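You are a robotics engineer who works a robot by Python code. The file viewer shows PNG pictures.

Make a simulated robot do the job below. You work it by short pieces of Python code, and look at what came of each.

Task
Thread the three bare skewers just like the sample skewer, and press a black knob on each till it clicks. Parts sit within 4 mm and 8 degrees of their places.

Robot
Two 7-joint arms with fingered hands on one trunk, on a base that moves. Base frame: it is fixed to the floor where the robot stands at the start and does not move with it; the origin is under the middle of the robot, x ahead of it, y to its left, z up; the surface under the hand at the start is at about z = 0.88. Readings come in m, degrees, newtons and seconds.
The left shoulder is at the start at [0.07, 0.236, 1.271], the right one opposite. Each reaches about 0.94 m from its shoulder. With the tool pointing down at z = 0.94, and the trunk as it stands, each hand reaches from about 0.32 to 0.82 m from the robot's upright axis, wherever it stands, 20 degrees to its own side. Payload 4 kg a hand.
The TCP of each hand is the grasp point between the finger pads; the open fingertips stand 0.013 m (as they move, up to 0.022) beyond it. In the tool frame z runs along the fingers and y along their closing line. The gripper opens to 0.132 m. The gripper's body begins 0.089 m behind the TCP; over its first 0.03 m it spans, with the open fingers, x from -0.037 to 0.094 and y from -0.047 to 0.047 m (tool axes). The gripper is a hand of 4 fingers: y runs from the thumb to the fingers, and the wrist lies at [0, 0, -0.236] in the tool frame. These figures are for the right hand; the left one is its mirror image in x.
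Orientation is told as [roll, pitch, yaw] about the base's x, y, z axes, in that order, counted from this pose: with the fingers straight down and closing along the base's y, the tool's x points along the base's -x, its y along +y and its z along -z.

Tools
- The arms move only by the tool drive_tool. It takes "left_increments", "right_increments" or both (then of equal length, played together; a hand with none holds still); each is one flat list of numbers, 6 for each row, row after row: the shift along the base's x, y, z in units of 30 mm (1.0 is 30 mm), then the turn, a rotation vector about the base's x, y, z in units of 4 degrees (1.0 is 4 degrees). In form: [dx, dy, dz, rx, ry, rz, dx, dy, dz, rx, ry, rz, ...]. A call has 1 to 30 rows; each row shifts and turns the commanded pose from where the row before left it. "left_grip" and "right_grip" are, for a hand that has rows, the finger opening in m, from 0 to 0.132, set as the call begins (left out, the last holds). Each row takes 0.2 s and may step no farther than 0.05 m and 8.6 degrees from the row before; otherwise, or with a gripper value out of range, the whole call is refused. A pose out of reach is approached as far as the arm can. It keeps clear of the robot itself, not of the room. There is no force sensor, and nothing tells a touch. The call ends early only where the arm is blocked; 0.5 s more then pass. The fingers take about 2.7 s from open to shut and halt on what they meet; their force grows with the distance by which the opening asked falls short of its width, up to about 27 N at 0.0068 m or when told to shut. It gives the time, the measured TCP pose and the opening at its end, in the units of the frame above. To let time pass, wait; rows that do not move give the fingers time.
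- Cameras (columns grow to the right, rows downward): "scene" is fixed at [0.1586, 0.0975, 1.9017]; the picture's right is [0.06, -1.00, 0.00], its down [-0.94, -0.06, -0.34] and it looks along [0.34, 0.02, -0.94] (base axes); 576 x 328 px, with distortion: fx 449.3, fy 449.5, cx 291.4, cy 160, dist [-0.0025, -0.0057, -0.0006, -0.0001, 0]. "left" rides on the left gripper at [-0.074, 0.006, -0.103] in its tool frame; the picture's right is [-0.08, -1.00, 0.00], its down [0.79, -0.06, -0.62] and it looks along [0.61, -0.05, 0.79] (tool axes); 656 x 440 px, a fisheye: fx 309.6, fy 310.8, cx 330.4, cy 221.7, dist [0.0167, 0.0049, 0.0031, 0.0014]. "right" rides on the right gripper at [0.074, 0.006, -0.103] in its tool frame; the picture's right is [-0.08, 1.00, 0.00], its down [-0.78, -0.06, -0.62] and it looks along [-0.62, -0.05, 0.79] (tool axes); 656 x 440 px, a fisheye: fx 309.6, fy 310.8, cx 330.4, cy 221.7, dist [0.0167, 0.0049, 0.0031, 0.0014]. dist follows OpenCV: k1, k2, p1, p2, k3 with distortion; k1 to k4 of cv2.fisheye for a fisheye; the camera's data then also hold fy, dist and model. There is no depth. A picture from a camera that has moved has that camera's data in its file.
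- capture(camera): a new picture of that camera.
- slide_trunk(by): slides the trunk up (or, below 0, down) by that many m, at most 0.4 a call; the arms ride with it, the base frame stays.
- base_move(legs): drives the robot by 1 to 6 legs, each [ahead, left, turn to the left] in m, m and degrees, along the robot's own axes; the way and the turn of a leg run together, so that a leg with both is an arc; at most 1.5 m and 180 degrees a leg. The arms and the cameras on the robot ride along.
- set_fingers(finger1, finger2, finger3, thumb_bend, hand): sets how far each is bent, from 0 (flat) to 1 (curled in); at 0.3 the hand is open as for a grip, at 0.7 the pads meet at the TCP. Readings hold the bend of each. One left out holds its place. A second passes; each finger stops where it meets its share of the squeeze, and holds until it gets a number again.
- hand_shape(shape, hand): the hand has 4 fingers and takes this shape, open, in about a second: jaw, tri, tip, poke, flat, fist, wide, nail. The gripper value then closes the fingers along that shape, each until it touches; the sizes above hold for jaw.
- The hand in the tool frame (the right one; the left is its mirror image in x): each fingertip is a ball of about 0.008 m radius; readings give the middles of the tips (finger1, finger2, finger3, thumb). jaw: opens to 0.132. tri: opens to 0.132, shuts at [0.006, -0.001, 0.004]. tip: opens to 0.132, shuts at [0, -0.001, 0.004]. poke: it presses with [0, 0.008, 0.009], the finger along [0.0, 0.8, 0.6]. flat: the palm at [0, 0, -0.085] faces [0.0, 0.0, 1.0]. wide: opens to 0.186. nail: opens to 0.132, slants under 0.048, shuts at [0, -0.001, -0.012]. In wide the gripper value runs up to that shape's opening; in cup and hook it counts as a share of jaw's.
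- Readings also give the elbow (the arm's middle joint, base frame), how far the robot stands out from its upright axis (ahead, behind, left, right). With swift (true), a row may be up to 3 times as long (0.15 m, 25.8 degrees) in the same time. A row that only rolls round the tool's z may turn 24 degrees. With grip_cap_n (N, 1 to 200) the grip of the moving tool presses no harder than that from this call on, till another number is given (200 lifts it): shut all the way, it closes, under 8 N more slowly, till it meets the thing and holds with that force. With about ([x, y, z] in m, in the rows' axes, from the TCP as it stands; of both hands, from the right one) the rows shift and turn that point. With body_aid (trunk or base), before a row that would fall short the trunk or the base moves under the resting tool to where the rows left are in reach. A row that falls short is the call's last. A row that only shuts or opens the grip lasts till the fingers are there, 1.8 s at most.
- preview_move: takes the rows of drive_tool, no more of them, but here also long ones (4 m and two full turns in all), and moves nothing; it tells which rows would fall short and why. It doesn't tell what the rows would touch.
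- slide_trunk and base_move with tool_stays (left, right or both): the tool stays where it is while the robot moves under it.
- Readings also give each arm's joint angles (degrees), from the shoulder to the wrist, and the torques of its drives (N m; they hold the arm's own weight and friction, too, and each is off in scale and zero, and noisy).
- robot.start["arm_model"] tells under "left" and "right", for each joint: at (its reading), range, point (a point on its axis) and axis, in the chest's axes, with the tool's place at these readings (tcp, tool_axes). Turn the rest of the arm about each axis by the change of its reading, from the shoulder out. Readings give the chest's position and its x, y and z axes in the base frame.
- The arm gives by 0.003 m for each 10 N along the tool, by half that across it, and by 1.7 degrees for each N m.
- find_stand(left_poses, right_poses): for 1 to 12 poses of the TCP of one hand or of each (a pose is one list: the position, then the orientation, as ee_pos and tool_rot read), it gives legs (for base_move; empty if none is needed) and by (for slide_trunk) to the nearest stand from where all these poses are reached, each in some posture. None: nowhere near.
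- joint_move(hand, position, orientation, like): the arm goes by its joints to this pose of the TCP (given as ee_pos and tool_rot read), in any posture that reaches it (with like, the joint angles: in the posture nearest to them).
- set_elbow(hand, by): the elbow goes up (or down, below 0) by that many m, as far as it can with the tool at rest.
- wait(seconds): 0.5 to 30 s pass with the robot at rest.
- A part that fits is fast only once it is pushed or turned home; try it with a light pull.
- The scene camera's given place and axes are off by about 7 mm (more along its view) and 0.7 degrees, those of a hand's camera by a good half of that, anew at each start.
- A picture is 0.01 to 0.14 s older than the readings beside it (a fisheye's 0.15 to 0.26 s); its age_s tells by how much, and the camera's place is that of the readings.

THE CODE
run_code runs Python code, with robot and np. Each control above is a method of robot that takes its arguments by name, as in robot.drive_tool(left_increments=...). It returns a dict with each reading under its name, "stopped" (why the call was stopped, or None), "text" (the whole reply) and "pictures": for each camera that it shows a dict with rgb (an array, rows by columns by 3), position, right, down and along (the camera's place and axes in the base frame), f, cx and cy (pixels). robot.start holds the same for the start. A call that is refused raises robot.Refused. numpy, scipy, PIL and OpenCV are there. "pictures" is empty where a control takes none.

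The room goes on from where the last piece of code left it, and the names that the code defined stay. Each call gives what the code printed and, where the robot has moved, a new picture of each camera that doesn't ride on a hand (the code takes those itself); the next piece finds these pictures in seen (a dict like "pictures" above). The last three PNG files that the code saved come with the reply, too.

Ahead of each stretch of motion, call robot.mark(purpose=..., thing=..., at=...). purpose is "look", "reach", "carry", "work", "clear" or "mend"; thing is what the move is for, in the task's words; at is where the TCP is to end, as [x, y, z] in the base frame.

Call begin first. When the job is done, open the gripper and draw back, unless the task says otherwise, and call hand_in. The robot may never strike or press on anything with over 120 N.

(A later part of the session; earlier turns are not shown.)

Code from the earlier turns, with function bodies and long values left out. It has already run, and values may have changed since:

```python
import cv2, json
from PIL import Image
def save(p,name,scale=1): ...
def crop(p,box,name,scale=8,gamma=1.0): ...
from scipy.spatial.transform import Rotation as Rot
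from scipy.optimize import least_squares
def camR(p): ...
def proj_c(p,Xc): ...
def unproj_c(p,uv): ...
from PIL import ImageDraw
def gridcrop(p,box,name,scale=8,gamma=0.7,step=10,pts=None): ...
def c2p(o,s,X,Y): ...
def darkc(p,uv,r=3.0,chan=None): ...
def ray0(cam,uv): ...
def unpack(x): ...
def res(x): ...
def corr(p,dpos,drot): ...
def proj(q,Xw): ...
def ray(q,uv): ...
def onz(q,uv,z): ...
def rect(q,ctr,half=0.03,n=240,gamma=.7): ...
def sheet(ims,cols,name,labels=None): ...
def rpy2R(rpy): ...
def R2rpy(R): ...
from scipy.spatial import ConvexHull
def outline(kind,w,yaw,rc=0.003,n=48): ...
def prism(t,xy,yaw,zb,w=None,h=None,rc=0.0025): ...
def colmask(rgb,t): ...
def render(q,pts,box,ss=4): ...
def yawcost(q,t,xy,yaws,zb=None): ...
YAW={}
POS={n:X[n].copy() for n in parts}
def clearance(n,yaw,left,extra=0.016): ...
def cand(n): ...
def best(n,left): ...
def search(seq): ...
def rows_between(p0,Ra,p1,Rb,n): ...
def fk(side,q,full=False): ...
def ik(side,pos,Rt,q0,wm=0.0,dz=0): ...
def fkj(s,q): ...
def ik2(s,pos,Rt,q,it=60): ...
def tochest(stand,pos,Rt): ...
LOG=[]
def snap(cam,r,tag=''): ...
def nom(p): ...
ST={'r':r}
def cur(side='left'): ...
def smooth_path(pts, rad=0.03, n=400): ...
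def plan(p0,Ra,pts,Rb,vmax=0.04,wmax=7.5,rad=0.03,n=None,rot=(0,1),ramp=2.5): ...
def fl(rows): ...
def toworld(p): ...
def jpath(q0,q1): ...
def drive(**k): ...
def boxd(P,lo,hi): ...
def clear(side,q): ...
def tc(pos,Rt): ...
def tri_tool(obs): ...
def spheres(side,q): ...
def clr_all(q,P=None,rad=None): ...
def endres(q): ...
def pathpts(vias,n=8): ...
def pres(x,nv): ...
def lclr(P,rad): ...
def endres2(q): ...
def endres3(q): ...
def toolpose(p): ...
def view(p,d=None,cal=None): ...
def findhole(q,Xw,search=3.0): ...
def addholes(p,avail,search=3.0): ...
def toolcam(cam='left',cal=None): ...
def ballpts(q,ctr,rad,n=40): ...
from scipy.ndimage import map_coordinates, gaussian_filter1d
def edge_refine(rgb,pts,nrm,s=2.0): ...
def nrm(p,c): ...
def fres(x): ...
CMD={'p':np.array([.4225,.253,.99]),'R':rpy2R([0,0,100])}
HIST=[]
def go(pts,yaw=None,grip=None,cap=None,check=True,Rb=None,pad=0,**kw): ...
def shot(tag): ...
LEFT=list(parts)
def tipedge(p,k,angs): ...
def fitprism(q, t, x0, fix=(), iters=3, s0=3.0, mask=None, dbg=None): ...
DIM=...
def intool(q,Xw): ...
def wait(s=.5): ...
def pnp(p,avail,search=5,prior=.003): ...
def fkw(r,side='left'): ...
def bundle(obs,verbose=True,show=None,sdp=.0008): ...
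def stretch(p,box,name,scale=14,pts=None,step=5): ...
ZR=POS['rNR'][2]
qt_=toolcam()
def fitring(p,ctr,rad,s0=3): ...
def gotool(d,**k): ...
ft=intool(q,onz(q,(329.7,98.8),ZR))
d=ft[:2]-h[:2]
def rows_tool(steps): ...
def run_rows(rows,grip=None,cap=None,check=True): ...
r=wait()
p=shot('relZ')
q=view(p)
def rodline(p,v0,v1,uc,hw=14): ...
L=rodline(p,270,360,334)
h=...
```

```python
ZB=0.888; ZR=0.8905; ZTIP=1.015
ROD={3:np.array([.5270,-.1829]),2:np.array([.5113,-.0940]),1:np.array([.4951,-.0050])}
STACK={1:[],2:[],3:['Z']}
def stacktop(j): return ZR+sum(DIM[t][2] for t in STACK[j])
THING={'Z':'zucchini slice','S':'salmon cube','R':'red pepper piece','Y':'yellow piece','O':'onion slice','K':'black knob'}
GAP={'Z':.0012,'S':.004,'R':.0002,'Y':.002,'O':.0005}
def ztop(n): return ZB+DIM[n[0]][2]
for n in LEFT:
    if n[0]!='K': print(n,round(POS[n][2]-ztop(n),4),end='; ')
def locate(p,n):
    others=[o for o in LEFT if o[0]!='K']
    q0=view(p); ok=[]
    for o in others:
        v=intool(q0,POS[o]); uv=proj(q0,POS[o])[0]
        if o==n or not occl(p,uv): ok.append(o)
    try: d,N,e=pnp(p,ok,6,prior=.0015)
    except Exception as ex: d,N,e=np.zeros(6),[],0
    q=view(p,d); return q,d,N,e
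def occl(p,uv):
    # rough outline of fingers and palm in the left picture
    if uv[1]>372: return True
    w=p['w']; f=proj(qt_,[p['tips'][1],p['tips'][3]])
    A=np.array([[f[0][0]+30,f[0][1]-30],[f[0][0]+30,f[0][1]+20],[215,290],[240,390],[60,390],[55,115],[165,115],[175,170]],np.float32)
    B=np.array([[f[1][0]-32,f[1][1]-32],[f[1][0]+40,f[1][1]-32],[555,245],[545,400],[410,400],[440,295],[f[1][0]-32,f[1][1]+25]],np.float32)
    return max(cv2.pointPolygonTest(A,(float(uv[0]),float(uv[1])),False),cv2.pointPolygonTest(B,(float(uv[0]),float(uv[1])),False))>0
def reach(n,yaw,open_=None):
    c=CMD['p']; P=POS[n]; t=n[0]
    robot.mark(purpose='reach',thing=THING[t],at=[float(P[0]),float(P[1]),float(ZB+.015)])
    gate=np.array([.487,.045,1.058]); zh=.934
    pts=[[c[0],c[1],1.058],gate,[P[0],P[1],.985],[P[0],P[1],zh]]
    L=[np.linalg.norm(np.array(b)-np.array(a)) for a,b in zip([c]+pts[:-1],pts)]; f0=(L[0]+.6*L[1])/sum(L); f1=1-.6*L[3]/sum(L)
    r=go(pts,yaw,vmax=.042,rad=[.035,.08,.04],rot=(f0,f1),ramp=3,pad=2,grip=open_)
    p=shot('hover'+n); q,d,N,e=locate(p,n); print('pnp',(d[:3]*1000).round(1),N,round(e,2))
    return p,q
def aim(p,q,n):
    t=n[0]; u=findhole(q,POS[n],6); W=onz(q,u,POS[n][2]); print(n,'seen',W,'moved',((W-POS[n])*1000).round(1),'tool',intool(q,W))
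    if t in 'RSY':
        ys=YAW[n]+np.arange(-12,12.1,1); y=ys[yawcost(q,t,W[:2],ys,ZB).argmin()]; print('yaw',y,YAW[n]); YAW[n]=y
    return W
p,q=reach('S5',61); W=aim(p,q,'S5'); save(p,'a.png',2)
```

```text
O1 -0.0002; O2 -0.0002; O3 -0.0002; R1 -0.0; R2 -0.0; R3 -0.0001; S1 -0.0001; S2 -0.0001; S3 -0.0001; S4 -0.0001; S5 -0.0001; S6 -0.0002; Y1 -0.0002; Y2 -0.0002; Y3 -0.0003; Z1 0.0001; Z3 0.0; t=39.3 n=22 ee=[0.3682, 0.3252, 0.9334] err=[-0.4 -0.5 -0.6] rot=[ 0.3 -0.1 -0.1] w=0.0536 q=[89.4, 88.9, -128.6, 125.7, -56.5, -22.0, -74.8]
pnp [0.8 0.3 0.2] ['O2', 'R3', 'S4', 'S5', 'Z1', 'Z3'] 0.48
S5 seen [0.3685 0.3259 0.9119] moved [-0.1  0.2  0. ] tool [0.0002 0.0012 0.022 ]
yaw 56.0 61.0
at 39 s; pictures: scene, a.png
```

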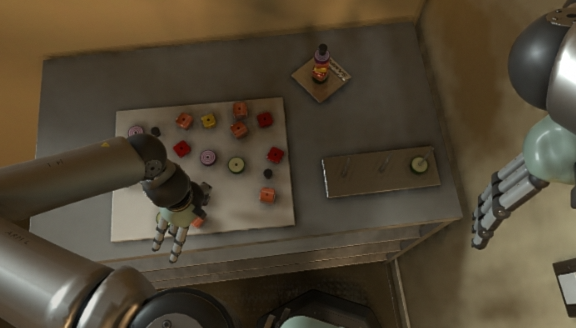

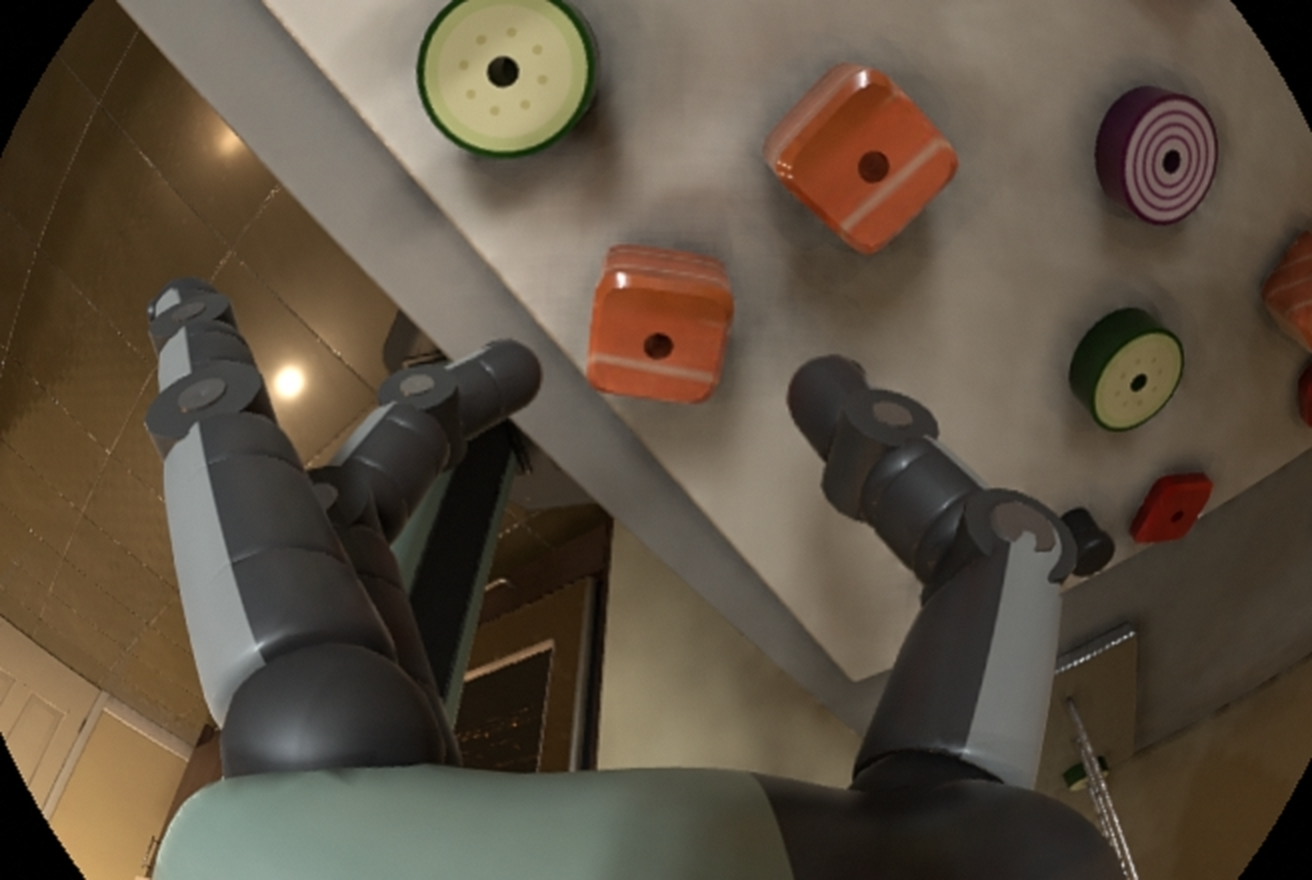

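```python
for i in range(1):
    dbg=[]; x,e=fitprism(q,'S',[W[0],W[1],58,ztop('S5'),.024,.031],fix=(0,1,3),dbg=dbg,s0=2.5); print(x,e)
a=rect(q,W,half=.03,n=600); im=Image.fromarray(a); dr=ImageDraw.Draw(im)
o=outline('s',x[5],x[2]); dr.polygon([(300-v[1]*1e4,300-v[0]*1e4) for v in o],outline='cyan'); im.save('a.png')
```

```text
[ 0.3685  0.3259 56.0647  0.912   0.025   0.0324] 0.45860568532606294
at 39 s; pictures: a.png
```

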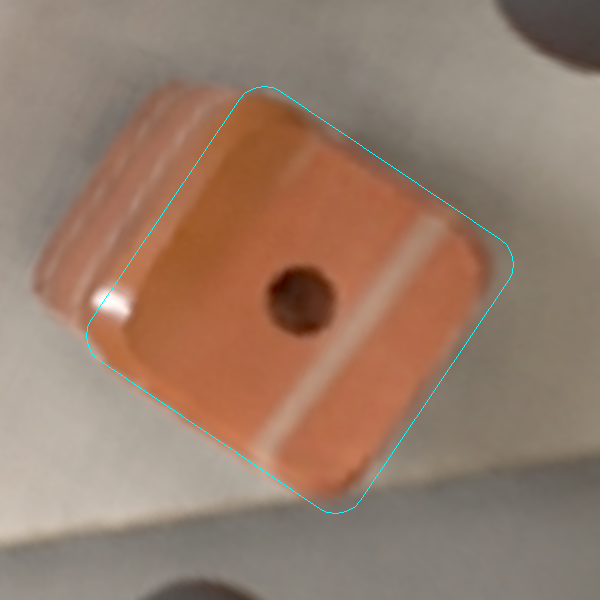

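```python
HELD={}
def grasp(n,q,W,yaw,open_=None,cap=10,dz=0):
    t=n[0]; Rb=rpy2R([0,0,yaw]); tgt=np.r_[W[:2]+0.0005*Rb[:2,1],ZB+.0133+GAP[t]+dz]
    dl=tgt-q['t']; mid=CMD['p']+np.r_[dl[:2],dl[2]*.3]
    r=go([mid,CMD['p']+dl],yaw,vmax=.011,rad=.004,rot=(0,.5),grip=open_,ramp=1.5)
    r=run_rows(np.zeros((1,6)),grip=0.0,cap=cap,check=False)
    r=wait()
    LEFT.remove(n); p=shot('grip'+n)
    ok=[o for o in LEFT if o[0]!='K' and not occl(p,proj(view(p),POS[o])[0])]
    try: d,N,e=pnp(p,ok,6,prior=.0015)
    except Exception as ex: d,N,e=np.zeros(6),[],0
    q2=view(p,d); zt=q2['t'][2]-ztop(n)
    h=heldhole(p,zt); HELD.update(n=n,zt=zt,h=h)
    print('pnp',(d[:3]*1000).round(1),N,round(e,2),'miss',((q2['t']-tgt)*1000).round(1),'hole in tool',(h*1000).round(1))
    return p
def heldhole(p,zt,xy=(0,0)):
    q=dict(qt_); q['rgb']=p['rgb']; u=findhole(q,np.array([xy[0],xy[1],zt]),7); return onz(qt_,u,zt)
p=grasp('S5',q,W,57); gridcrop(p,(220,100,450,270),'a.png',5,.6,10)
```

```text
t=40.4 n=4 ee=[0.3684, 0.3263, 0.9049] err=[ 1.3 -0.1 -0.5] rot=[0.1 0.1 0.1] w=0.0536 q=[85.4, 85.6, -130.7, 122.1, -49.6, -22.6, -80.7]
t=42.3 n=1 ee=[0.3683, 0.3266, 0.9051] err=[ 1.2  0.2 -0.3] rot=[0.1 0.1 0.1] w=0.0287 tq=[6.35, 0.29, 7.79, 3.85, 0.09, -0.04, 0.05]
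wait t=42.8 ee=[0.3683, 0.3265, 0.9051] err=[ 1.2  0.1 -0.3] rot=[0.1 0.1 0.1] w=0.0287 q=[85.4, 85.6, -130.6, 122.1, -49.7, -22.6, -80.7]
pnp [-0.1  0.2  0.5] ['O2', 'R3', 'S4', 'Z1', 'Z3'] 0.29 miss [-0.4  0.3  0.2] hole in tool [ 0.  -0.3 -6.5]
at 43 s; pictures: scene, a.png
```

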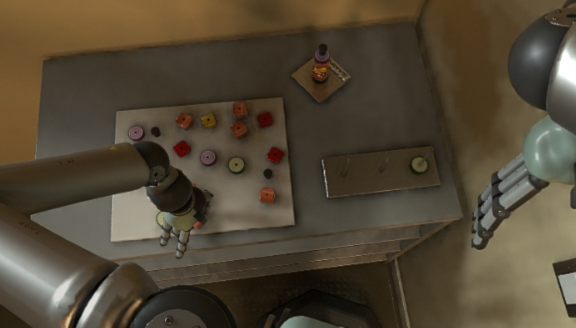

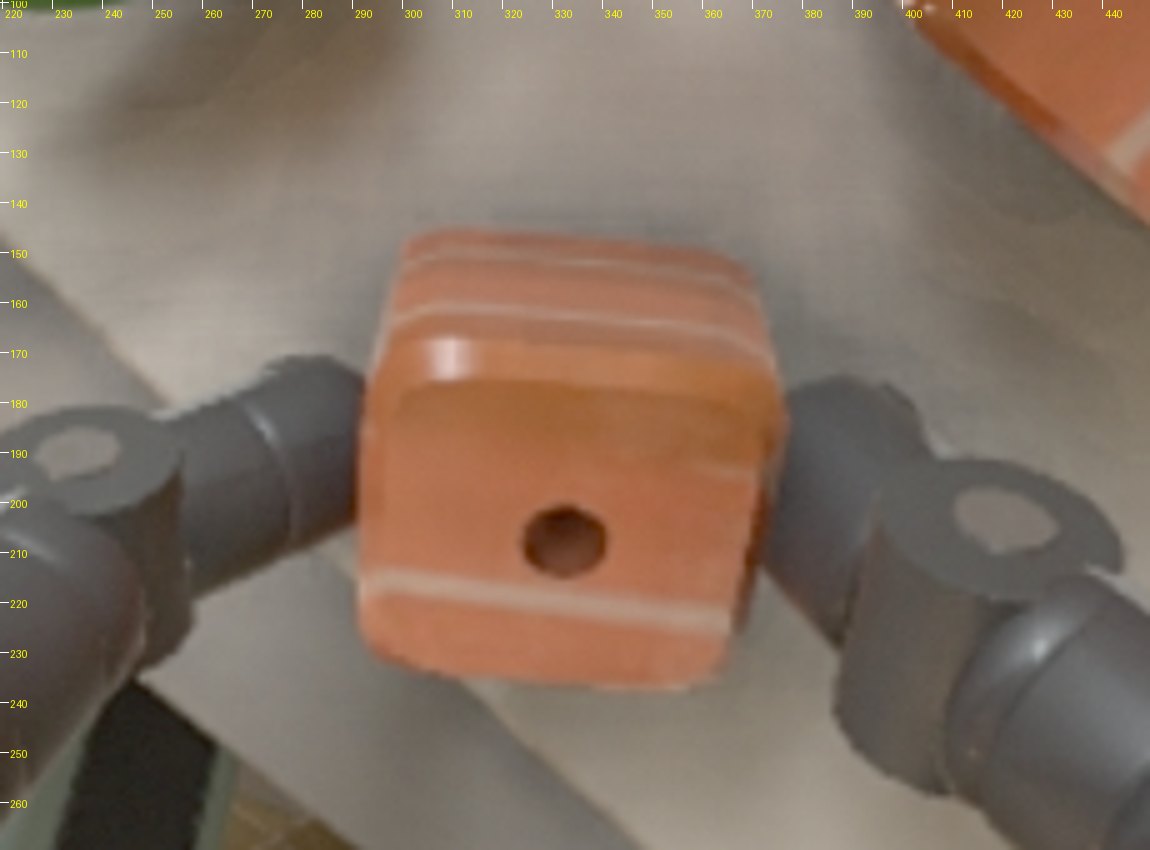

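```python
def rackoffset(p,j,dbg=None,stack_r=.026):
    # shift of the hand (x,y) that makes the rack's edges fit
    q=view(p); A,B,C_,D=[np.r_[POS[k][:2],ZR] for k in ('rNL','rNR','rFR','rFL')]
    segs=[(A,B),(B,C_),(C_,D)]; Wp=[];Np=[];sid=[]
    for k,(a,b) in enumerate(segs):
        L=np.linalg.norm(b-a); tdir=(b-a)/L
        for s in np.arange(.004,L-.003,.003): Wp.append(a+tdir*s); Np.append([tdir[1],-tdir[0],0]); sid.append(k)
    Wp=np.array(Wp);Np=np.array(Np);sid=np.array(sid); uv=proj(q,Wp); n_=proj(q,Wp+Np*.001)-uv; sc_=np.linalg.norm(n_,axis=1); n_/=sc_[:,None]
    keep=(uv[:,1]>8)&(uv[:,1]<365)&np.array([not occl(p,u) for u in uv])&~((np.abs(uv[:,0]-332)<53)&(uv[:,1]>128)&(uv[:,1]<250))
    for jj in (1,2,3):
        pts=np.concatenate([np.c_[outline('c',2*(stack_r if STACK[jj] else .006),0,n=16)+ROD[jj],np.full(16,z)] for z in (ZR,max(stacktop(jj),ZR+.001))]); hu=proj(q,pts); hu=hu[ConvexHull(hu).vertices].astype(np.float32)
        keep&=np.array([cv2.pointPolygonTest(hu,(float(u[0]),float(u[1])),False)<0 for u in uv])
    uv,n_,sc_,Np,sid=uv[keep],n_[keep],sc_[keep],Np[keep],sid[keep]
    E=edge_refine(p['rgb'],uv,n_,4.0); off=((E-uv)*n_).sum(1)/sc_
    if dbg is not None: dbg.append(E)
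    return [(round(float(np.median(off[sid==k])),2),int((sid==k).sum())) if (sid==k).sum()>1 else None for k in range(3)]
STACK[3]=[]
for i in (14,15,16): print(i,LOG[i]['tag'],rackoffset(LOG[i],3))
STACK[3]=['Z']; print(17,rackoffset(LOG[17],3))
def carry(j,gap=.008,bottom=None):
    n=HELD['n']; t=n[0]; c=CMD['p']; bottom=HELD['zt']+DIM[t][2] if bottom is None else bottom; HELD['bottom']=bottom
    Rb=rpy2R([0,0,100]); xy=ROD[j]-(Rb@np.r_[HELD['h'][:2],0])[:2]; zh=ZTIP+gap+bottom; zc=1.062
    HELD['zend']=max(stacktop(j)+bottom+.002,.9375) if t!='K' else 1.02
    robot.mark(purpose='carry',thing=THING[t],at=[float(xy[0]),float(xy[1]),float(HELD['zend'])])
    pts=[[c[0],c[1],.975],[.487,.055,zc],[xy[0],xy[1],zc],[xy[0],xy[1],zh]]
    L=[np.linalg.norm(np.array(b)-np.array(a)) for a,b in zip([c]+pts[:-1],pts)]; f0=.5*L[0]/sum(L); f1=(L[0]+L[1])/sum(L)
    r=go(pts,100,vmax=.04,rad=[.04,.07,.02],rot=(f0,f1),ramp=3.5,pad=3)
    p=shot('over'+n); q=view(p)
    rod=intool(q,np.r_[ROD[j],ZTIP]); print('rod by readings',(rod*1000).round(1),'rack edges',rackoffset(p,j))
    if t!='K': h=heldhole(p,HELD['zt']); print('hole',(h*1000).round(1),'was',(HELD['h']*1000).round(1)); HELD['h2']=h
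    return p,q,rod
p,q,rod=carry(3)
gridcrop(p,(240,60,430,260),'a.png',6,.6,10,proj(q,[[*ROD[3],z] for z in np.linspace(.9045,.96,5)]))
```

```text
14 highT3 [(0.11, 39), (-0.42, 3), (-0.07, 40)]
15 lowT3 [(0.45, 38), None, (-0.51, 37)]
16 inT3 [(-1.39, 38), (-1.6, 2), (-0.38, 40)]
17 [(0.04, 28), None, (-0.28, 30)]
t=47.9 n=22 ee=[0.5277, -0.1827, 1.0408] err=[1.  0.2 0.3] rot=[-0.3  0.  -0.3] w=0.0283 q=[96.0, -0.6, -112.5, 73.5, -69.5, 11.8, 8.9]
rod by readings [-0.2  0.6 26.2] rack edges [(-0.4, 38), None, (0.6, 35)]
hole [ 0.  -0.5 -6.5] was [ 0.  -0.3 -6.5]
at 48 s; pictures: scene, a.png
```

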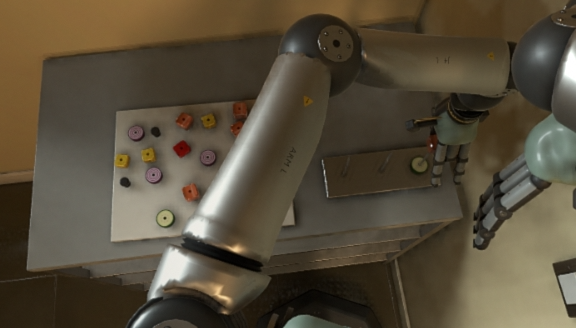

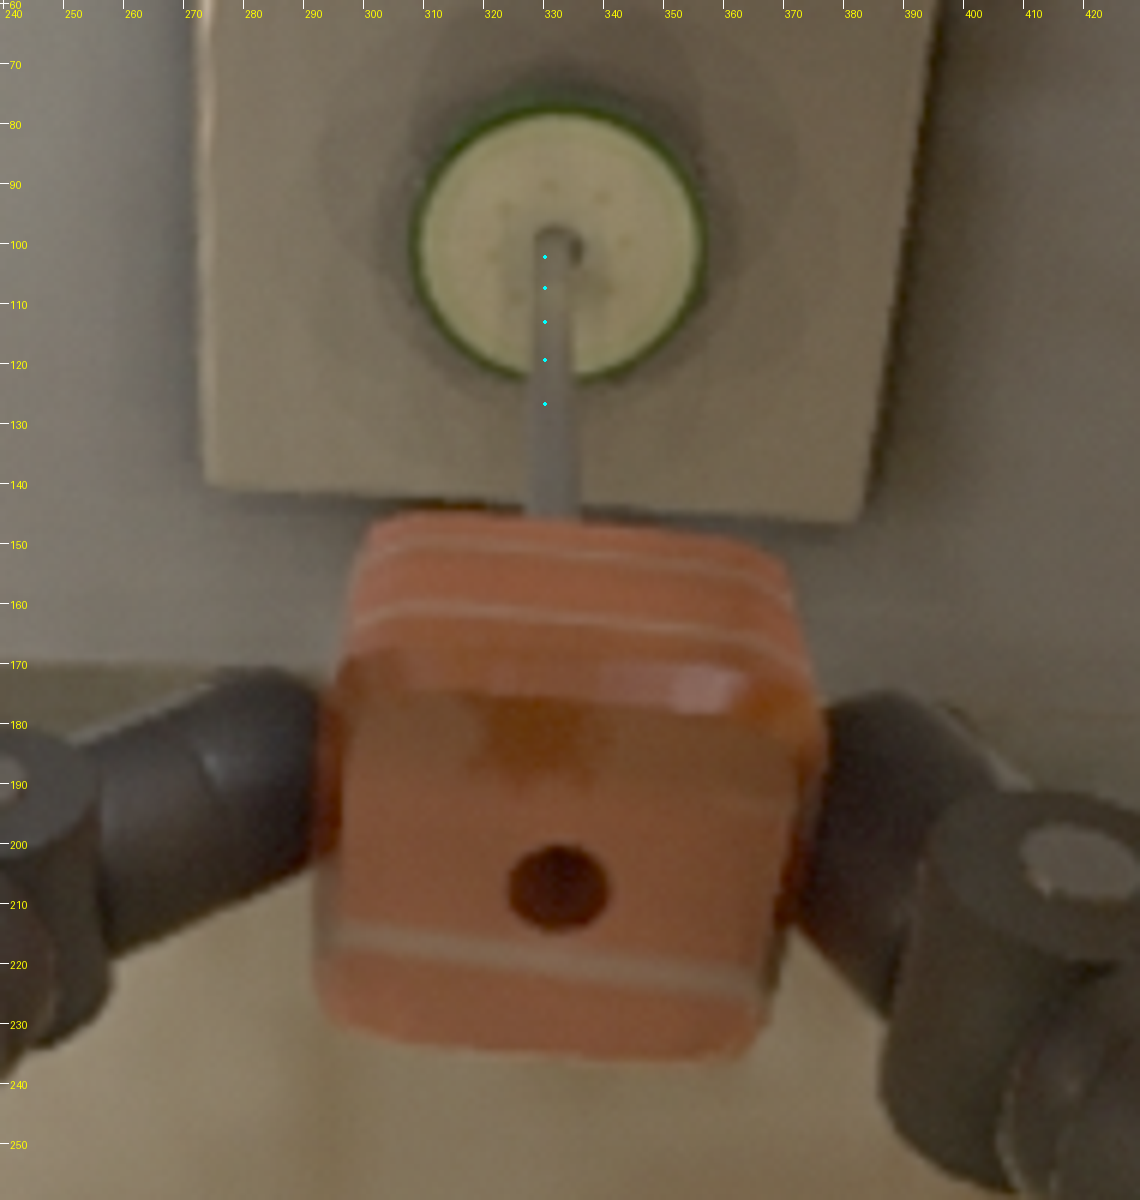

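```python
def enter(d,depth=.016):
    k=int(round((depth-.003)/.0033)); r=run_rows(rows_tool([[d[0],d[1],.003]]+[[0,0,(depth-.003)/k]]*k+[[0,0,0]]))
    p=shot('in'+HELD['n']); h=heldhole(p,HELD['zt']); sh=np.linalg.norm(h-HELD['h2']); print('hole now',(h*1000).round(1),'shift',round(sh*1000,1))
    return p,sh
def lower(j,open_=.054):
    n=HELD['n']; t=n[0]; c=CMD['p']; e=np.array(ST['r']['left_ee_pos'])-c
    r=go([c[0],c[1],HELD['zend']],vmax=.016,ramp=2)
    robot.mark(purpose='clear',thing=THING[t],at=[float(c[0]),float(c[1]),1.058])
    r=run_rows(np.zeros((1,6)),grip=open_,check=False); STACK[j].append(t)
    p=shot('rel'+n); return p
p1,sh=enter([-.0008,.0004])
ims=[np.array(gridcrop(p1,(240,80,430,260),None,4,.6,0))]
if sh<.002:
    p=lower(3); ims.append(np.array(gridcrop(p,(240,80,430,260),None,4,.6,0)))
sheet(ims,2,'a.png')
```

```text
t=49.4 n=6 ee=[0.5272, -0.1802, 1.0252] err=[1.  2.  0.7] rot=[-0.   0.1  0.1] w=0.0283 tq=[21.16, 1.08, 10.08, -0.23, 0.18, 0.07, 0.09]
Traceback (most recent call last):
  File "code47", line 18, in heldhole
    q=dict(qt_); q['rgb']=p['rgb']; u=findhole(q,np.array([xy[0],xy[1],zt]),7); return onz(qt_,u,zt)
                                                                                       ~~~^^^^^^^^^^
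  File "code5", line 8, in onz
    d=ray(q,uv); return q['c']+d*(z-q['c'][2])/d[2]
  File "code5", line 6, in ray
    def ray(q,uv): return q['R']@unproj_c(q,uv)[0]
                                 ~~~~~~~~^^^^^^
  File "code3", line 21, in unproj_c
    x=(uv[:,0]-p['cx'])/p['f']; y=(uv[:,1]-p['cy'])/p['fy']
                                   ~~^^^^^
IndexError: index 1 is out of bounds for axis 1 with size 1
at 49 s; pictures: scene
```

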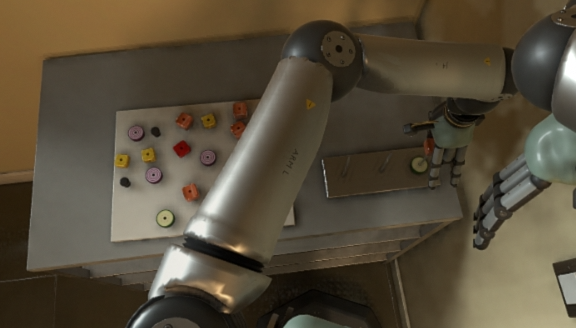

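```python
p1=LOG[-1]; print(p1['tag'])
sheet([np.array(gridcrop(x,(240,60,430,260),None,4,.6,10)) for x in (LOG[-2],p1)],2,'a.png')
print(rackoffset(p1,3))
```

```text
inS5
[(-0.86, 39), (-0.63, 2), (1.18, 41)]
at 49 s; pictures: a.png
```

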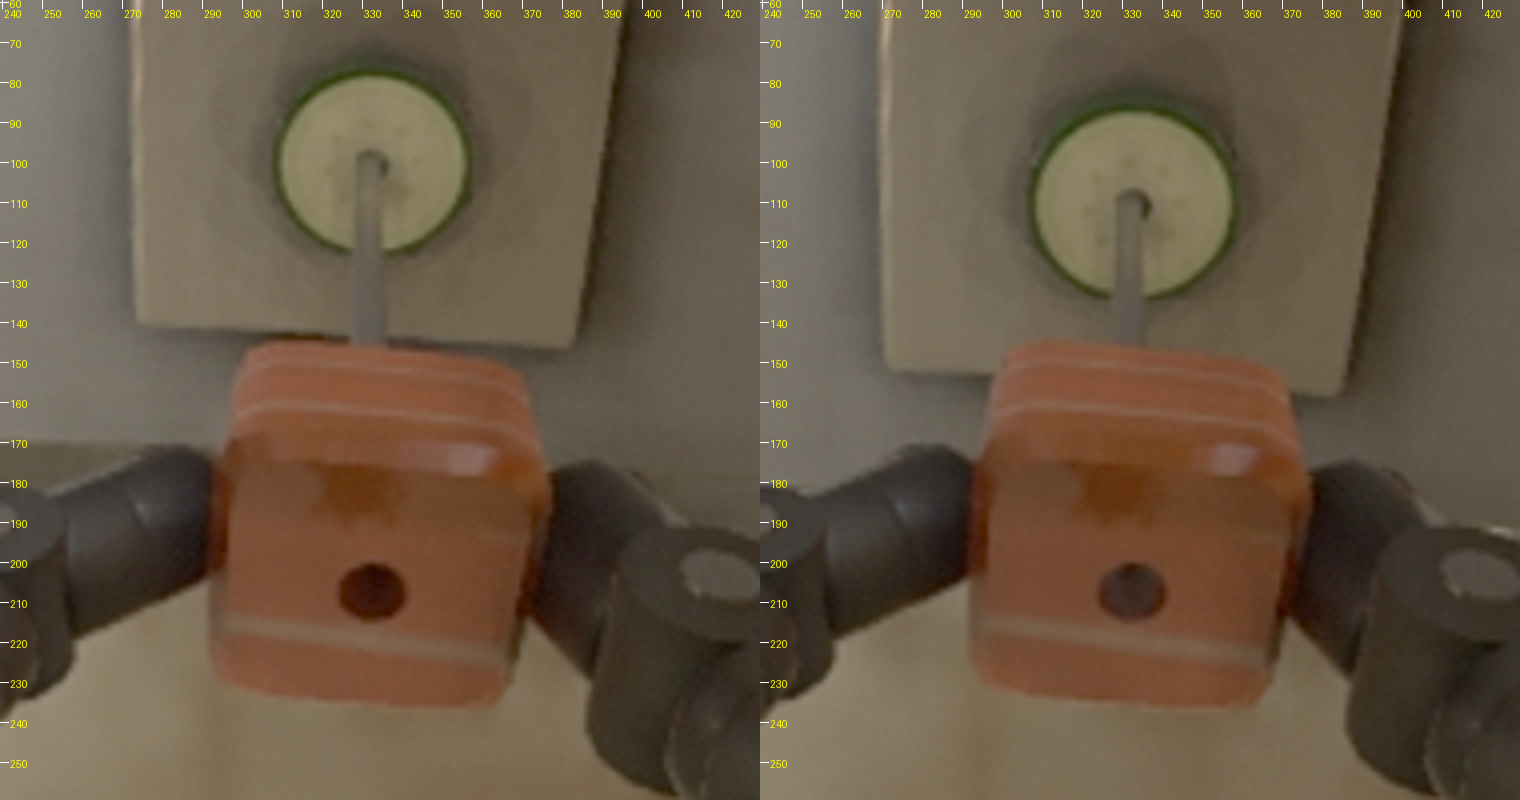

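```python
def heldshift(pa,pb,zt,t):
    w=DIM[t][1]*.5; c=HELD.get('h2',HELD['h'])
    o=outline(DIM[t][0],2*w+.001,0)+c[:2]; uv=proj(qt_,np.r_[np.c_[o,np.full(len(o),zt)],np.c_[o,np.full(len(o),zt+DIM[t][2])]])
    x0,y0=np.floor(uv.min(0)).astype(int); x1,y1=np.ceil(uv.max(0)).astype(int)
    def gm(p):
        a=cv2.GaussianBlur(p['rgb'].astype(np.float32),(0,0),.8); return np.sqrt(np.sqrt((cv2.Sobel(a,cv2.CV_32F,1,0)**2+cv2.Sobel(a,cv2.CV_32F,0,1)**2).sum(2)))
    m=cv2.matchTemplate(gm(pb)[y0-14:y1+14,x0-14:x1+14],gm(pa)[y0:y1,x0:x1],cv2.TM_CCOEFF_NORMED); j=np.unravel_index(m.argmax(),m.shape)
    return np.array([j[1]-14,j[0]-14]),float(m.max())
print(heldshift(LOG[-2],p1,HELD['zt'],'S'))
def enter(p0,d,depth=.016):
    k=int(round((depth-.003)/.0043)); r=run_rows(rows_tool([[d[0],d[1],.003]]+[[0,0,(depth-.003)/k]]*k+[[0,0,0]]))
    p=shot('in'+HELD['n']); s,c=heldshift(p0,p,HELD['zt'],HELD['n'][0]); print('shift in hand px',s,round(c,2))
    return p,bool(np.abs(s).max()<=3 and c>.55)
def lower(j,open_=.054):
    n=HELD['n']; t=n[0]; c=CMD['p']; xy=ROD[j]-(CMD['R']@np.r_[HELD['h2'][:2],0])[:2]
    r=go([[*xy,c[2]-.012],[*xy,HELD['zend']]] if c[2]-HELD['zend']>.018 else [*xy,HELD['zend']],vmax=.016,ramp=2,rad=.005)
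    robot.mark(purpose='clear',thing=THING[t],at=[float(c[0]),float(c[1]),1.058])
    r=run_rows(np.zeros((1,6)),grip=open_,check=False); STACK[j].append(t)
    p=shot('rel'+n); return p
p=lower(3); gridcrop(p,(220,60,450,390),'a.png',3,.6,0)
```

```text
(array([0, 0]), 0.8504098653793335)
t=51.3 n=8 ee=[0.5265, -0.1814, 0.937] err=[-0.   1.5 -0.5] rot=[0.1 0.1 0.1] w=0.0283 q=[85.6, -4.8, -119.5, 63.3, -61.8, 8.6, 5.6]
t=52.9 n=1 ee=[0.5263, -0.1826, 0.9365] err=[-0.2  0.3 -1. ] rot=[-0.   0.1  0.1] w=0.052 tq=[21.72, -1.68, 8.73, -0.3, 0.17, 0.15, 0.09]
at 53 s; pictures: scene, a.png
```

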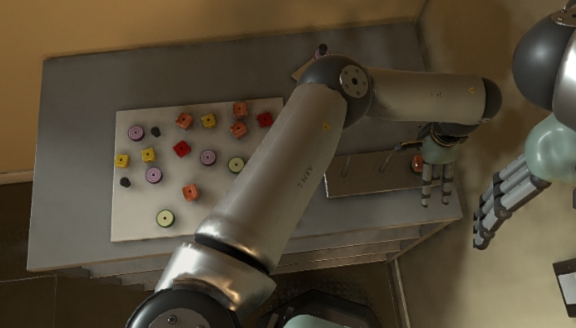

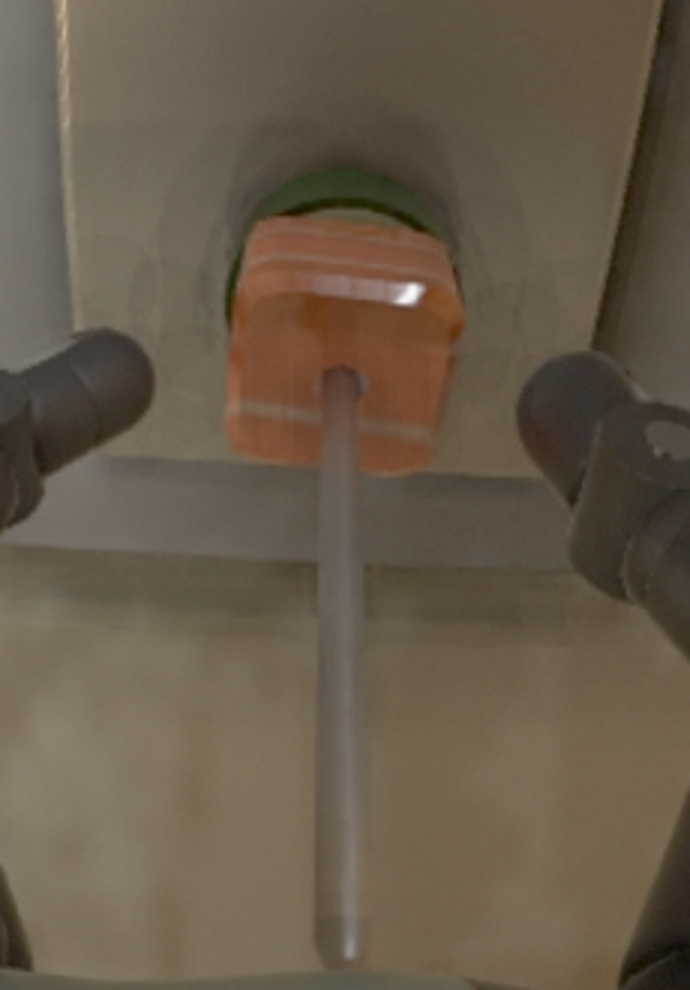

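```python
sheet([np.array(stretch(x,(315,350,355,390),None,12)) for x in (LOG[17],p)],2,'b.png')
q=view(p); print(onz(q,(333.7,188.5),stacktop(3)),rackoffset(p,3))
p,q=reach('R1',112); W=aim(p,q,'R1'); save(p,'a.png',2)
```

```text
[ 0.528  -0.1834  0.9285] [(-0.29, 28), None, (0.16, 29)]
t=57.4 n=19 ee=[0.626, 0.1937, 0.9328] err=[-1.4  1.5 -1.2] rot=[-0.   0.1 -0.1] w=0.0524 q=[90.4, 43.1, -125.3, 80.4, -55.3, 5.7, -15.0]
pnp [ 0.2  0.2 -0.8] ['R1', 'S2', 'S3', 'S6'] 0.65
R1 seen [0.6271 0.1923 0.898 ] moved [-0.3  0.   0. ] tool [ 0.0018 -0.0001  0.0346]
yaw 21.0 22.0
at 57 s; pictures: scene, b.png, a.png
```

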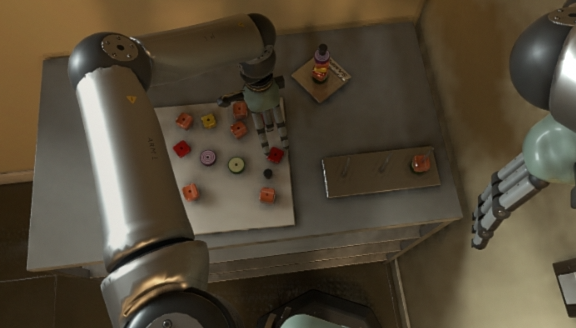

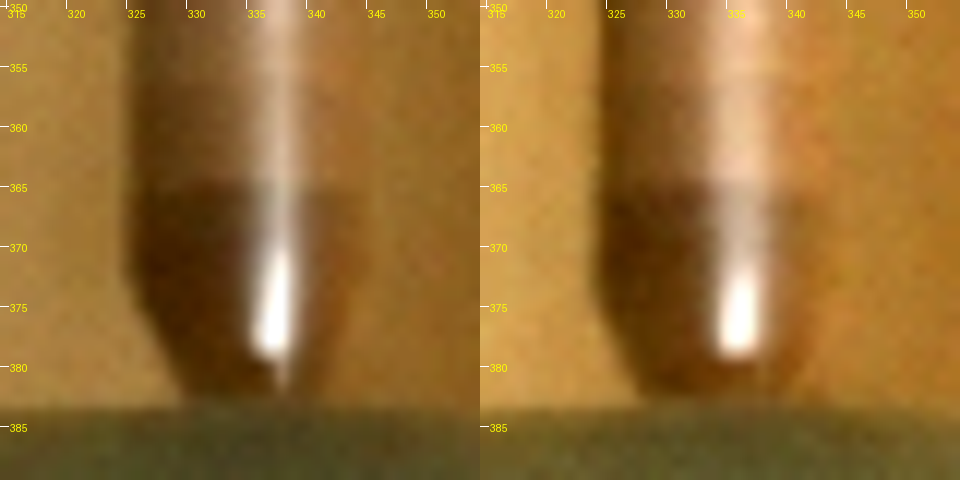

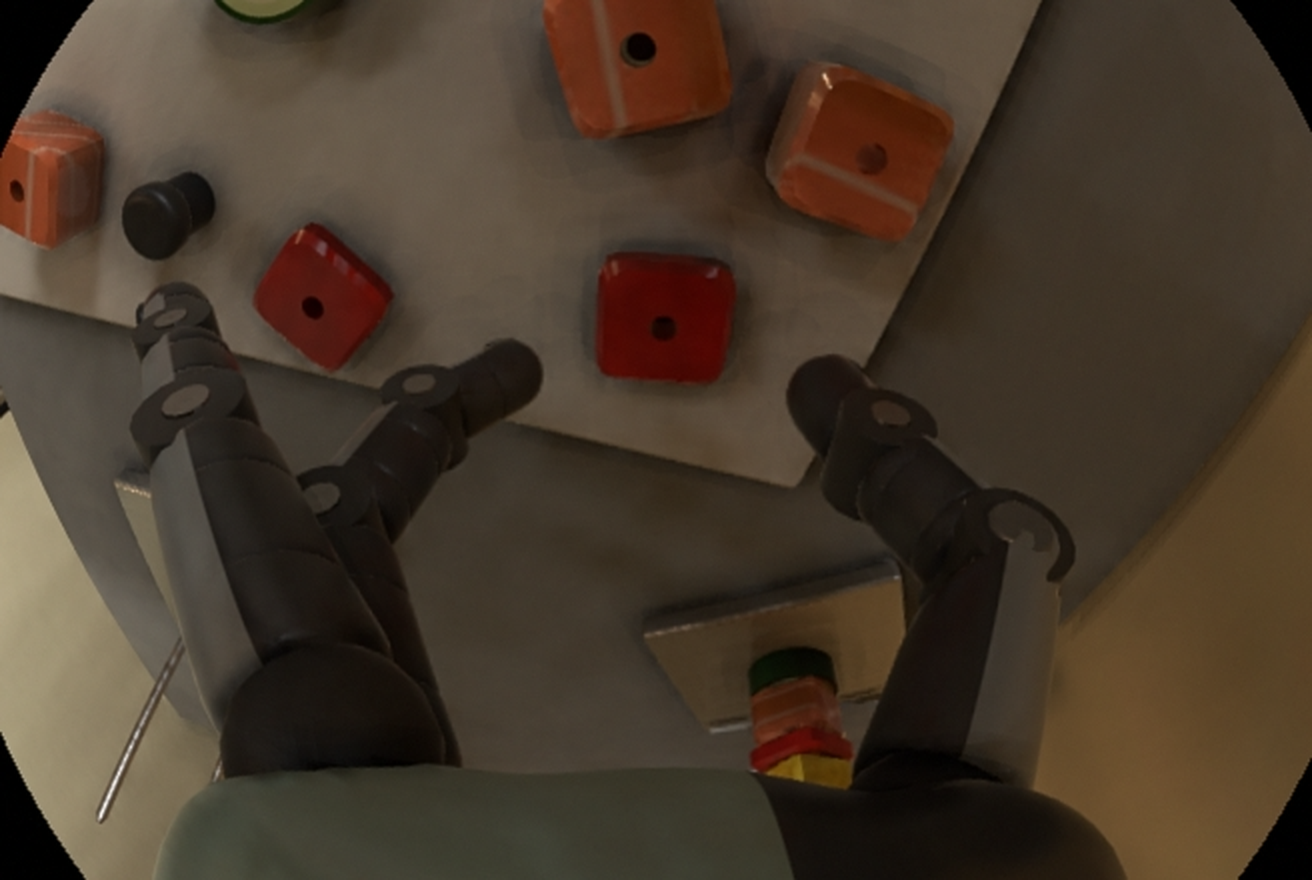

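```python
print([(x['tag'],x['tips'][0].round(3).tolist()) for x in LOG[13:]])
stretch(p,(35,380,75,420),'b.png',14,proj(q,[[*ROD[1],z] for z in (1.0,1.005,1.01,1.015,1.02)]))
pR1,qR1=p,q
p=grasp('R1',q,W,111); save(p,'a.png',2)
```

```text
[('gripZ2c', [-0.023, 0.099, -0.01]), ('highT3', [-0.024, 0.084, 0.001]), ('lowT3', [-0.024, 0.084, 0.001]), ('inT3', [-0.024, 0.084, 0.001]), ('relZ', [-0.023, 0.101, -0.01]), ('hoverS5', [-0.023, 0.101, -0.01]), ('gripS5', [-0.023, 0.083, 0.002]), ('overS5', [-0.023, 0.083, 0.002]), ('inS5', [-0.023, 0.083, 0.002]), ('relS5', [-0.022, 0.102, -0.012]), ('hoverR1', [-0.023, 0.104, -0.011])]
t=58.7 n=5 ee=[0.6285, 0.1905, 0.9023] err=[ 0.9  0.1 -0.6] rot=[-0.2  0.2  0.1] w=0.0529 q=[86.5, 40.9, -125.4, 76.1, -52.5, 5.9, -16.7]
t=59.6 n=1 ee=[0.6283, 0.1908, 0.9024] err=[ 0.7  0.4 -0.5] rot=[-0.2  0.2  0.1] w=0.0337 tq=[20.06, 0.12, 8.43, -0.13, 0.2, 0.01, -0.01]
wait t=60.1 ee=[0.6275, 0.1902, 0.9027] err=[-0.1 -0.2 -0.2] rot=[-0.2  0.2  0.1] w=0.0311 q=[86.5, 41.0, -125.4, 76.3, -52.5, 5.8, -16.6]
Traceback (most recent call last):
  File "code47", line 18, in heldhole
    q=dict(qt_); q['rgb']=p['rgb']; u=findhole(q,np.array([xy[0],xy[1],zt]),7); return onz(qt_,u,zt)
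                                                                                       ~~~^^^^^^^^^^
  File "code5", line 8, in onz
    d=ray(q,uv); return q['c']+d*(z-q['c'][2])/d[2]
  File "code5", line 6, in ray
    def ray(q,uv): return q['R']@unproj_c(q,uv)[0]
                                 ~~~~~~~~^^^^^^
  File "code3", line 21, in unproj_c
    x=(uv[:,0]-p['cx'])/p['f']; y=(uv[:,1]-p['cy'])/p['fy']
                                   ~~^^^^^
IndexError: index 1 is out of bounds for axis 1 with size 1
at 60 s; pictures: scene, b.png
```

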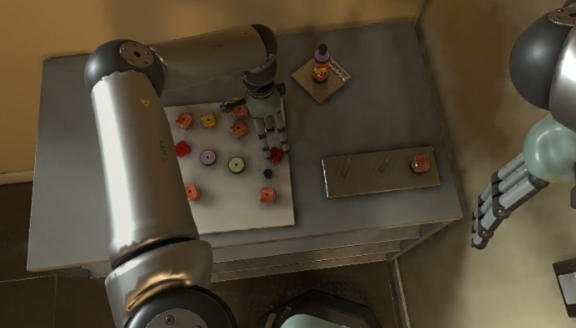

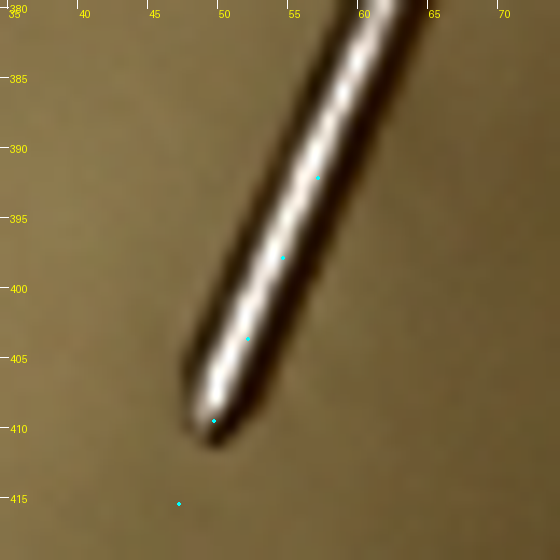

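```python
p=LOG[-1]; print(p['tag'],p['tips'],ST['r']['left_bend']); save(p,'a.png',2)
print([(h[3]['time'],h[3]['left_grip_width'],h[3]['left_bend']) for h in HIST])
```

```text
gripR1 [[-0.023   0.1002 -0.0098]
 [-0.0003  0.0247  0.0051]
 [ 0.0235  0.0977 -0.0078]
 [-0.0003 -0.0237  0.0024]] [0.04, 0.61, 0.05, 0.61]
[(18.3, 0.0581, [0.03, 0.54, 0.03, 0.51]), (19.6, 0.0572, [0.01, 0.53, 0.01, 0.53]), (25.5, 0.0371, [0.2, 0.59, 0.2, 0.59]), (27.7, 0.0371, [0.2, 0.59, 0.2, 0.59]), (29.6, 0.0371, [0.2, 0.59, 0.2, 0.59]), (31.7, 0.0371, [0.2, 0.59, 0.2, 0.59]), (33.4, 0.0532, [0.0, 0.54, 0.0, 0.54]), (39.3, 0.0536, [0.02, 0.54, 0.02, 0.54]), (40.4, 0.0536, [0.02, 0.54, 0.02, 0.54]), (42.3, 0.0287, [0.14, 0.62, 0.14, 0.61]), (47.9, 0.0283, [0.19, 0.62, 0.19, 0.61]), (49.4, 0.0283, [0.19, 0.62, 0.19, 0.61]), (51.3, 0.0283, [0.19, 0.62, 0.19, 0.61]), (52.9, 0.052, [0.01, 0.54, 0.01, 0.54]), (57.4, 0.0524, [0.0, 0.54, 0.01, 0.54]), (58.7, 0.0529, [0.0, 0.54, 0.01, 0.54]), (59.6, 0.0337, [0.0, 0.59, 0.02, 0.6])]
at 60 s; pictures: a.png
```

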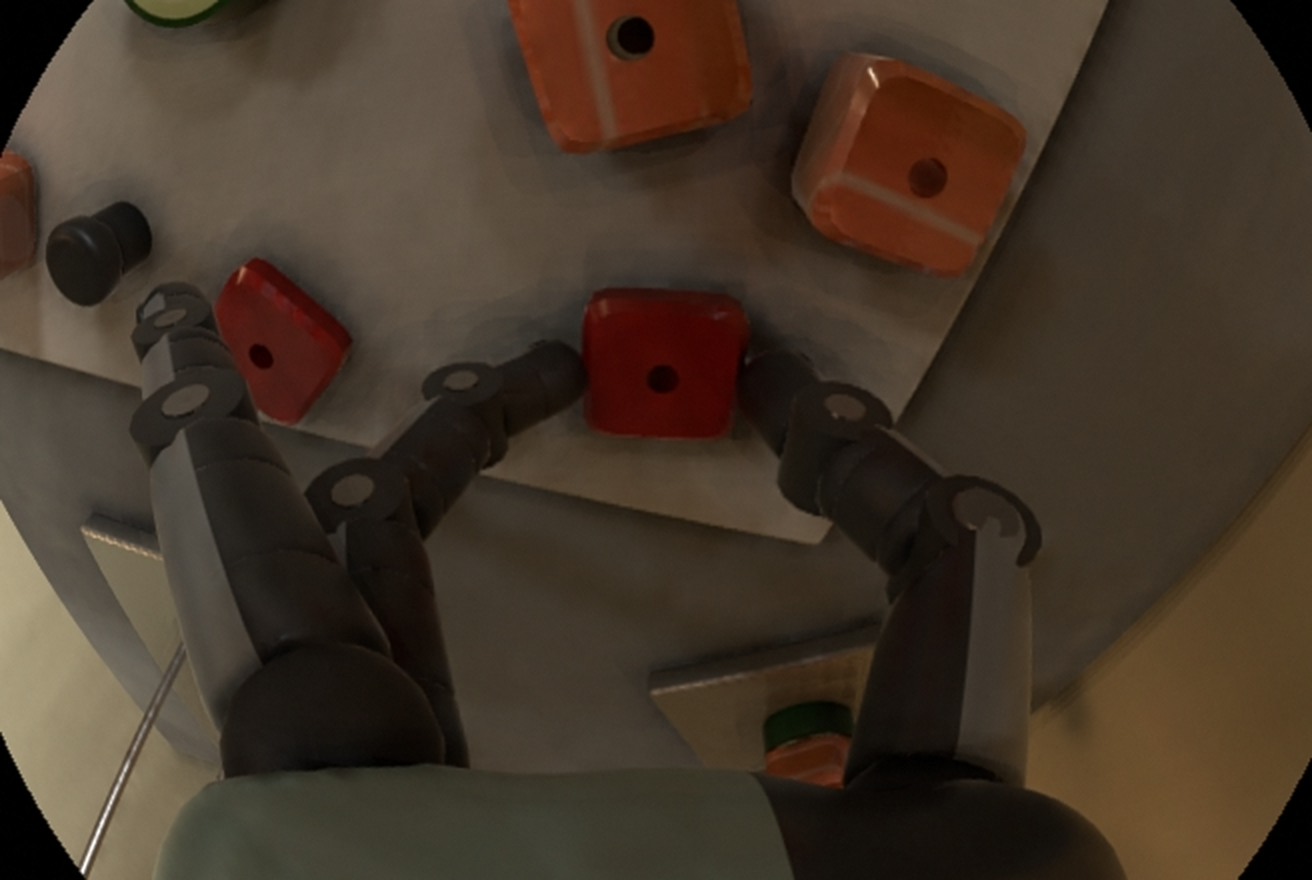

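```python
def findhole(q,Xw,search=3.0,minring=30):
    uv=proj(q,Xw)[0]; dist=np.linalg.norm(Xw-q['c']); rp=0.0035/dist*q['f']; H,W=q['rgb'].shape[:2]
    if not(rp+4<uv[0]<W-rp-4 and rp+3<uv[1]<H-rp-4): return None
    g=cv2.GaussianBlur(q['rgb'][...,0].astype(np.float32),(0,0),max(rp*.5,.6)); s=int(search+rp*.5); u0,v0=int(round(uv[0])),int(round(uv[1]))
    a0,b0=max(v0-s,0),max(u0-s,0); sub=g[a0:v0+s+1,b0:u0+s+1]; j=np.unravel_index(sub.argmin(),sub.shape); u1=np.array([b0+j[1],a0+j[0]],float)
    try:
        with np.errstate(all='ignore'): u2=darkc(q,u1,rp*1.15+.8)
        ring=np.array([q['rgb'][int(np.clip(u2[1]+(rp*1.5+1.5)*np.sin(t),0,H-1)+.5-1e-9),int(np.clip(u2[0]+(rp*1.5+1.5)*np.cos(t),0,W-1)+.5-1e-9),0] for t in np.linspace(0,6.28,16)]).astype(float)
    except Exception: return None
    if np.percentile(ring,10)<sub.min()*1.1 or np.median(ring)<minring or np.median(ring)<1.2*sub.min(): return None
    return u2
def heldhole(p,zt,xy=(0,0),dbg=None):
    # outline of the 7 mm hole on the part's top face, fitted as a circle in the tool frame
    a=cv2.GaussianBlur(p['rgb'].astype(np.float32),(0,0),.7); gx=cv2.Sobel(a,cv2.CV_32F,1,0); gy=cv2.Sobel(a,cv2.CV_32F,0,1)
    t=np.linspace(0,2*np.pi,32,endpoint=False); ring=np.c_[np.cos(t),np.sin(t),0*t]*.0035; c0=np.array([xy[0],xy[1],zt]); P_=proj(qt_,c0+ring); n_=nrm(P_,P_.mean(0)); best=(-1e9,0,0)
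    for du in np.arange(-12,12.1,1):
        for dv in np.arange(-12,12.1,1):
            u=np.round(P_+[du,dv]).astype(int); s=gx[u[:,1],u[:,0],0]*n_[:,0]+gy[u[:,1],u[:,0],0]*n_[:,1]; sc=(np.sign(s)*np.sqrt(np.abs(s))).mean()
            if sc>best[0]: best=(sc,du,dv)
    E=edge_refine(p['rgb'][...,:1].repeat(3,2),P_+best[1:],n_,1.6); Wd=np.array([onz(qt_,e,zt) for e in E])[:,:2]
    s=least_squares(lambda x:np.linalg.norm(Wd-x[:2],axis=1)-x[2],[*Wd.mean(0),.0035],loss='cauchy',f_scale=.00015,x_scale=1e-3)
    if not(.0029<s.x[2]<.0041) or best[0]<2: raise RuntimeError(f'no hole {s.x} {best}')
    return np.r_[s.x[:2],zt]
for i,zt in ((13,.0008),(15,.0008),(19,-.0065),(20,-.0065),(21,-.0065)): print(LOG[i]['tag'],heldhole(LOG[i],zt)*1000)
d,N,e=pnp(p,['S2','R3','S3'],6,prior=.0015); q2=view(p,d); zt=q2['t'][2]-ztop('R1'); h=heldhole(p,zt); HELD.update(n='R1',zt=zt,h=h); print(d*1000,N,e,zt,h*1000)
def carry(j,gap=.008,bottom=None,grip=None):
    n=HELD['n']; t=n[0]; c=CMD['p']; bottom=HELD['zt']+DIM[t][2] if bottom is None else bottom; HELD['bottom']=bottom
    Rb=rpy2R([0,0,100]); xy=ROD[j]-(Rb@np.r_[HELD['h'][:2],0])[:2]; zh=ZTIP+gap+bottom; zc=1.062
    HELD['zend']=max(stacktop(j)+bottom+.002,.9385) if t!='K' else 1.02
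    robot.mark(purpose='carry',thing=THING[t],at=[float(xy[0]),float(xy[1]),float(HELD['zend'])])
    pts=[[c[0],c[1],.975],[.487,.055,zc],[xy[0],xy[1],zc],[xy[0],xy[1],zh]]
    L=[np.linalg.norm(np.array(b)-np.array(a)) for a,b in zip([c]+pts[:-1],pts)]; f0=.5*L[0]/sum(L); f1=(L[0]+L[1])/sum(L)
    r=go(pts,100,vmax=.04,rad=[.04,.07,.02],rot=(f0,f1),ramp=3.5,pad=3,grip=grip)
    p=shot('over'+n); q=view(p)
    rod=intool(q,np.r_[ROD[j],ZTIP]); ro=rackoffset(p,j); print('rod by readings',(rod*1000).round(1),'rack edges',ro,'bend',r['left_bend'])
    if ro[0] and ro[2]: rod[1]+=np.clip((ro[0][0]-ro[2][0])/2000,-.0015,.0015)
    if t!='K': h=heldhole(p,HELD['zt']); print('hole',(h*1000).round(1),'was',(HELD['h']*1000).round(1),'offset',((rod-h)[:2]*1000).round(1)); HELD['h2']=h
    return p,q,rod
ZTIP=1.016
p,q,rod=carry(3,grip=.026)
gridcrop(p,(240,60,430,260),'a.png',5,.6,10,proj(q,[[*ROD[3],z] for z in np.linspace(stacktop(3),.97,4)]))
```

```text
gripZ2c [-0.8152  0.7672  0.8   ]
lowT3 [-0.4767 -0.0507  0.8   ]
gripS5 [ 0.3695 -0.3902 -6.5   ]
overS5 [ 0.23  -0.445 -6.5  ]
inS5 [ 0.2466 -0.4311 -6.5   ]
[-0.3234  0.289   0.6178  0.4054 -0.4432  2.133 ] ['S2', 'R3', 'S3'] 0.12611185883440612 0.005332608039627651 [-0.9839  0.3242  5.3326]
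t=64.8 n=20 ee=[0.5278, -0.1843, 1.0402] err=[ 0.3 -0.5  0.9] rot=[ 0.   0.  -0.2] w=0.0302 q=[95.8, -1.2, -112.8, 72.7, -69.6, 12.1, 8.8]
rod by readings [-1.4  1.  24. ] rack edges [(-0.86, 37), None, (0.86, 34)] bend [0.16, 0.61, 0.26, 0.61]
hole [-0.3  0.   5.3] was [-1.   0.3  5.3] offset [-1.1  0.1]
at 65 s; pictures: scene, a.png
```

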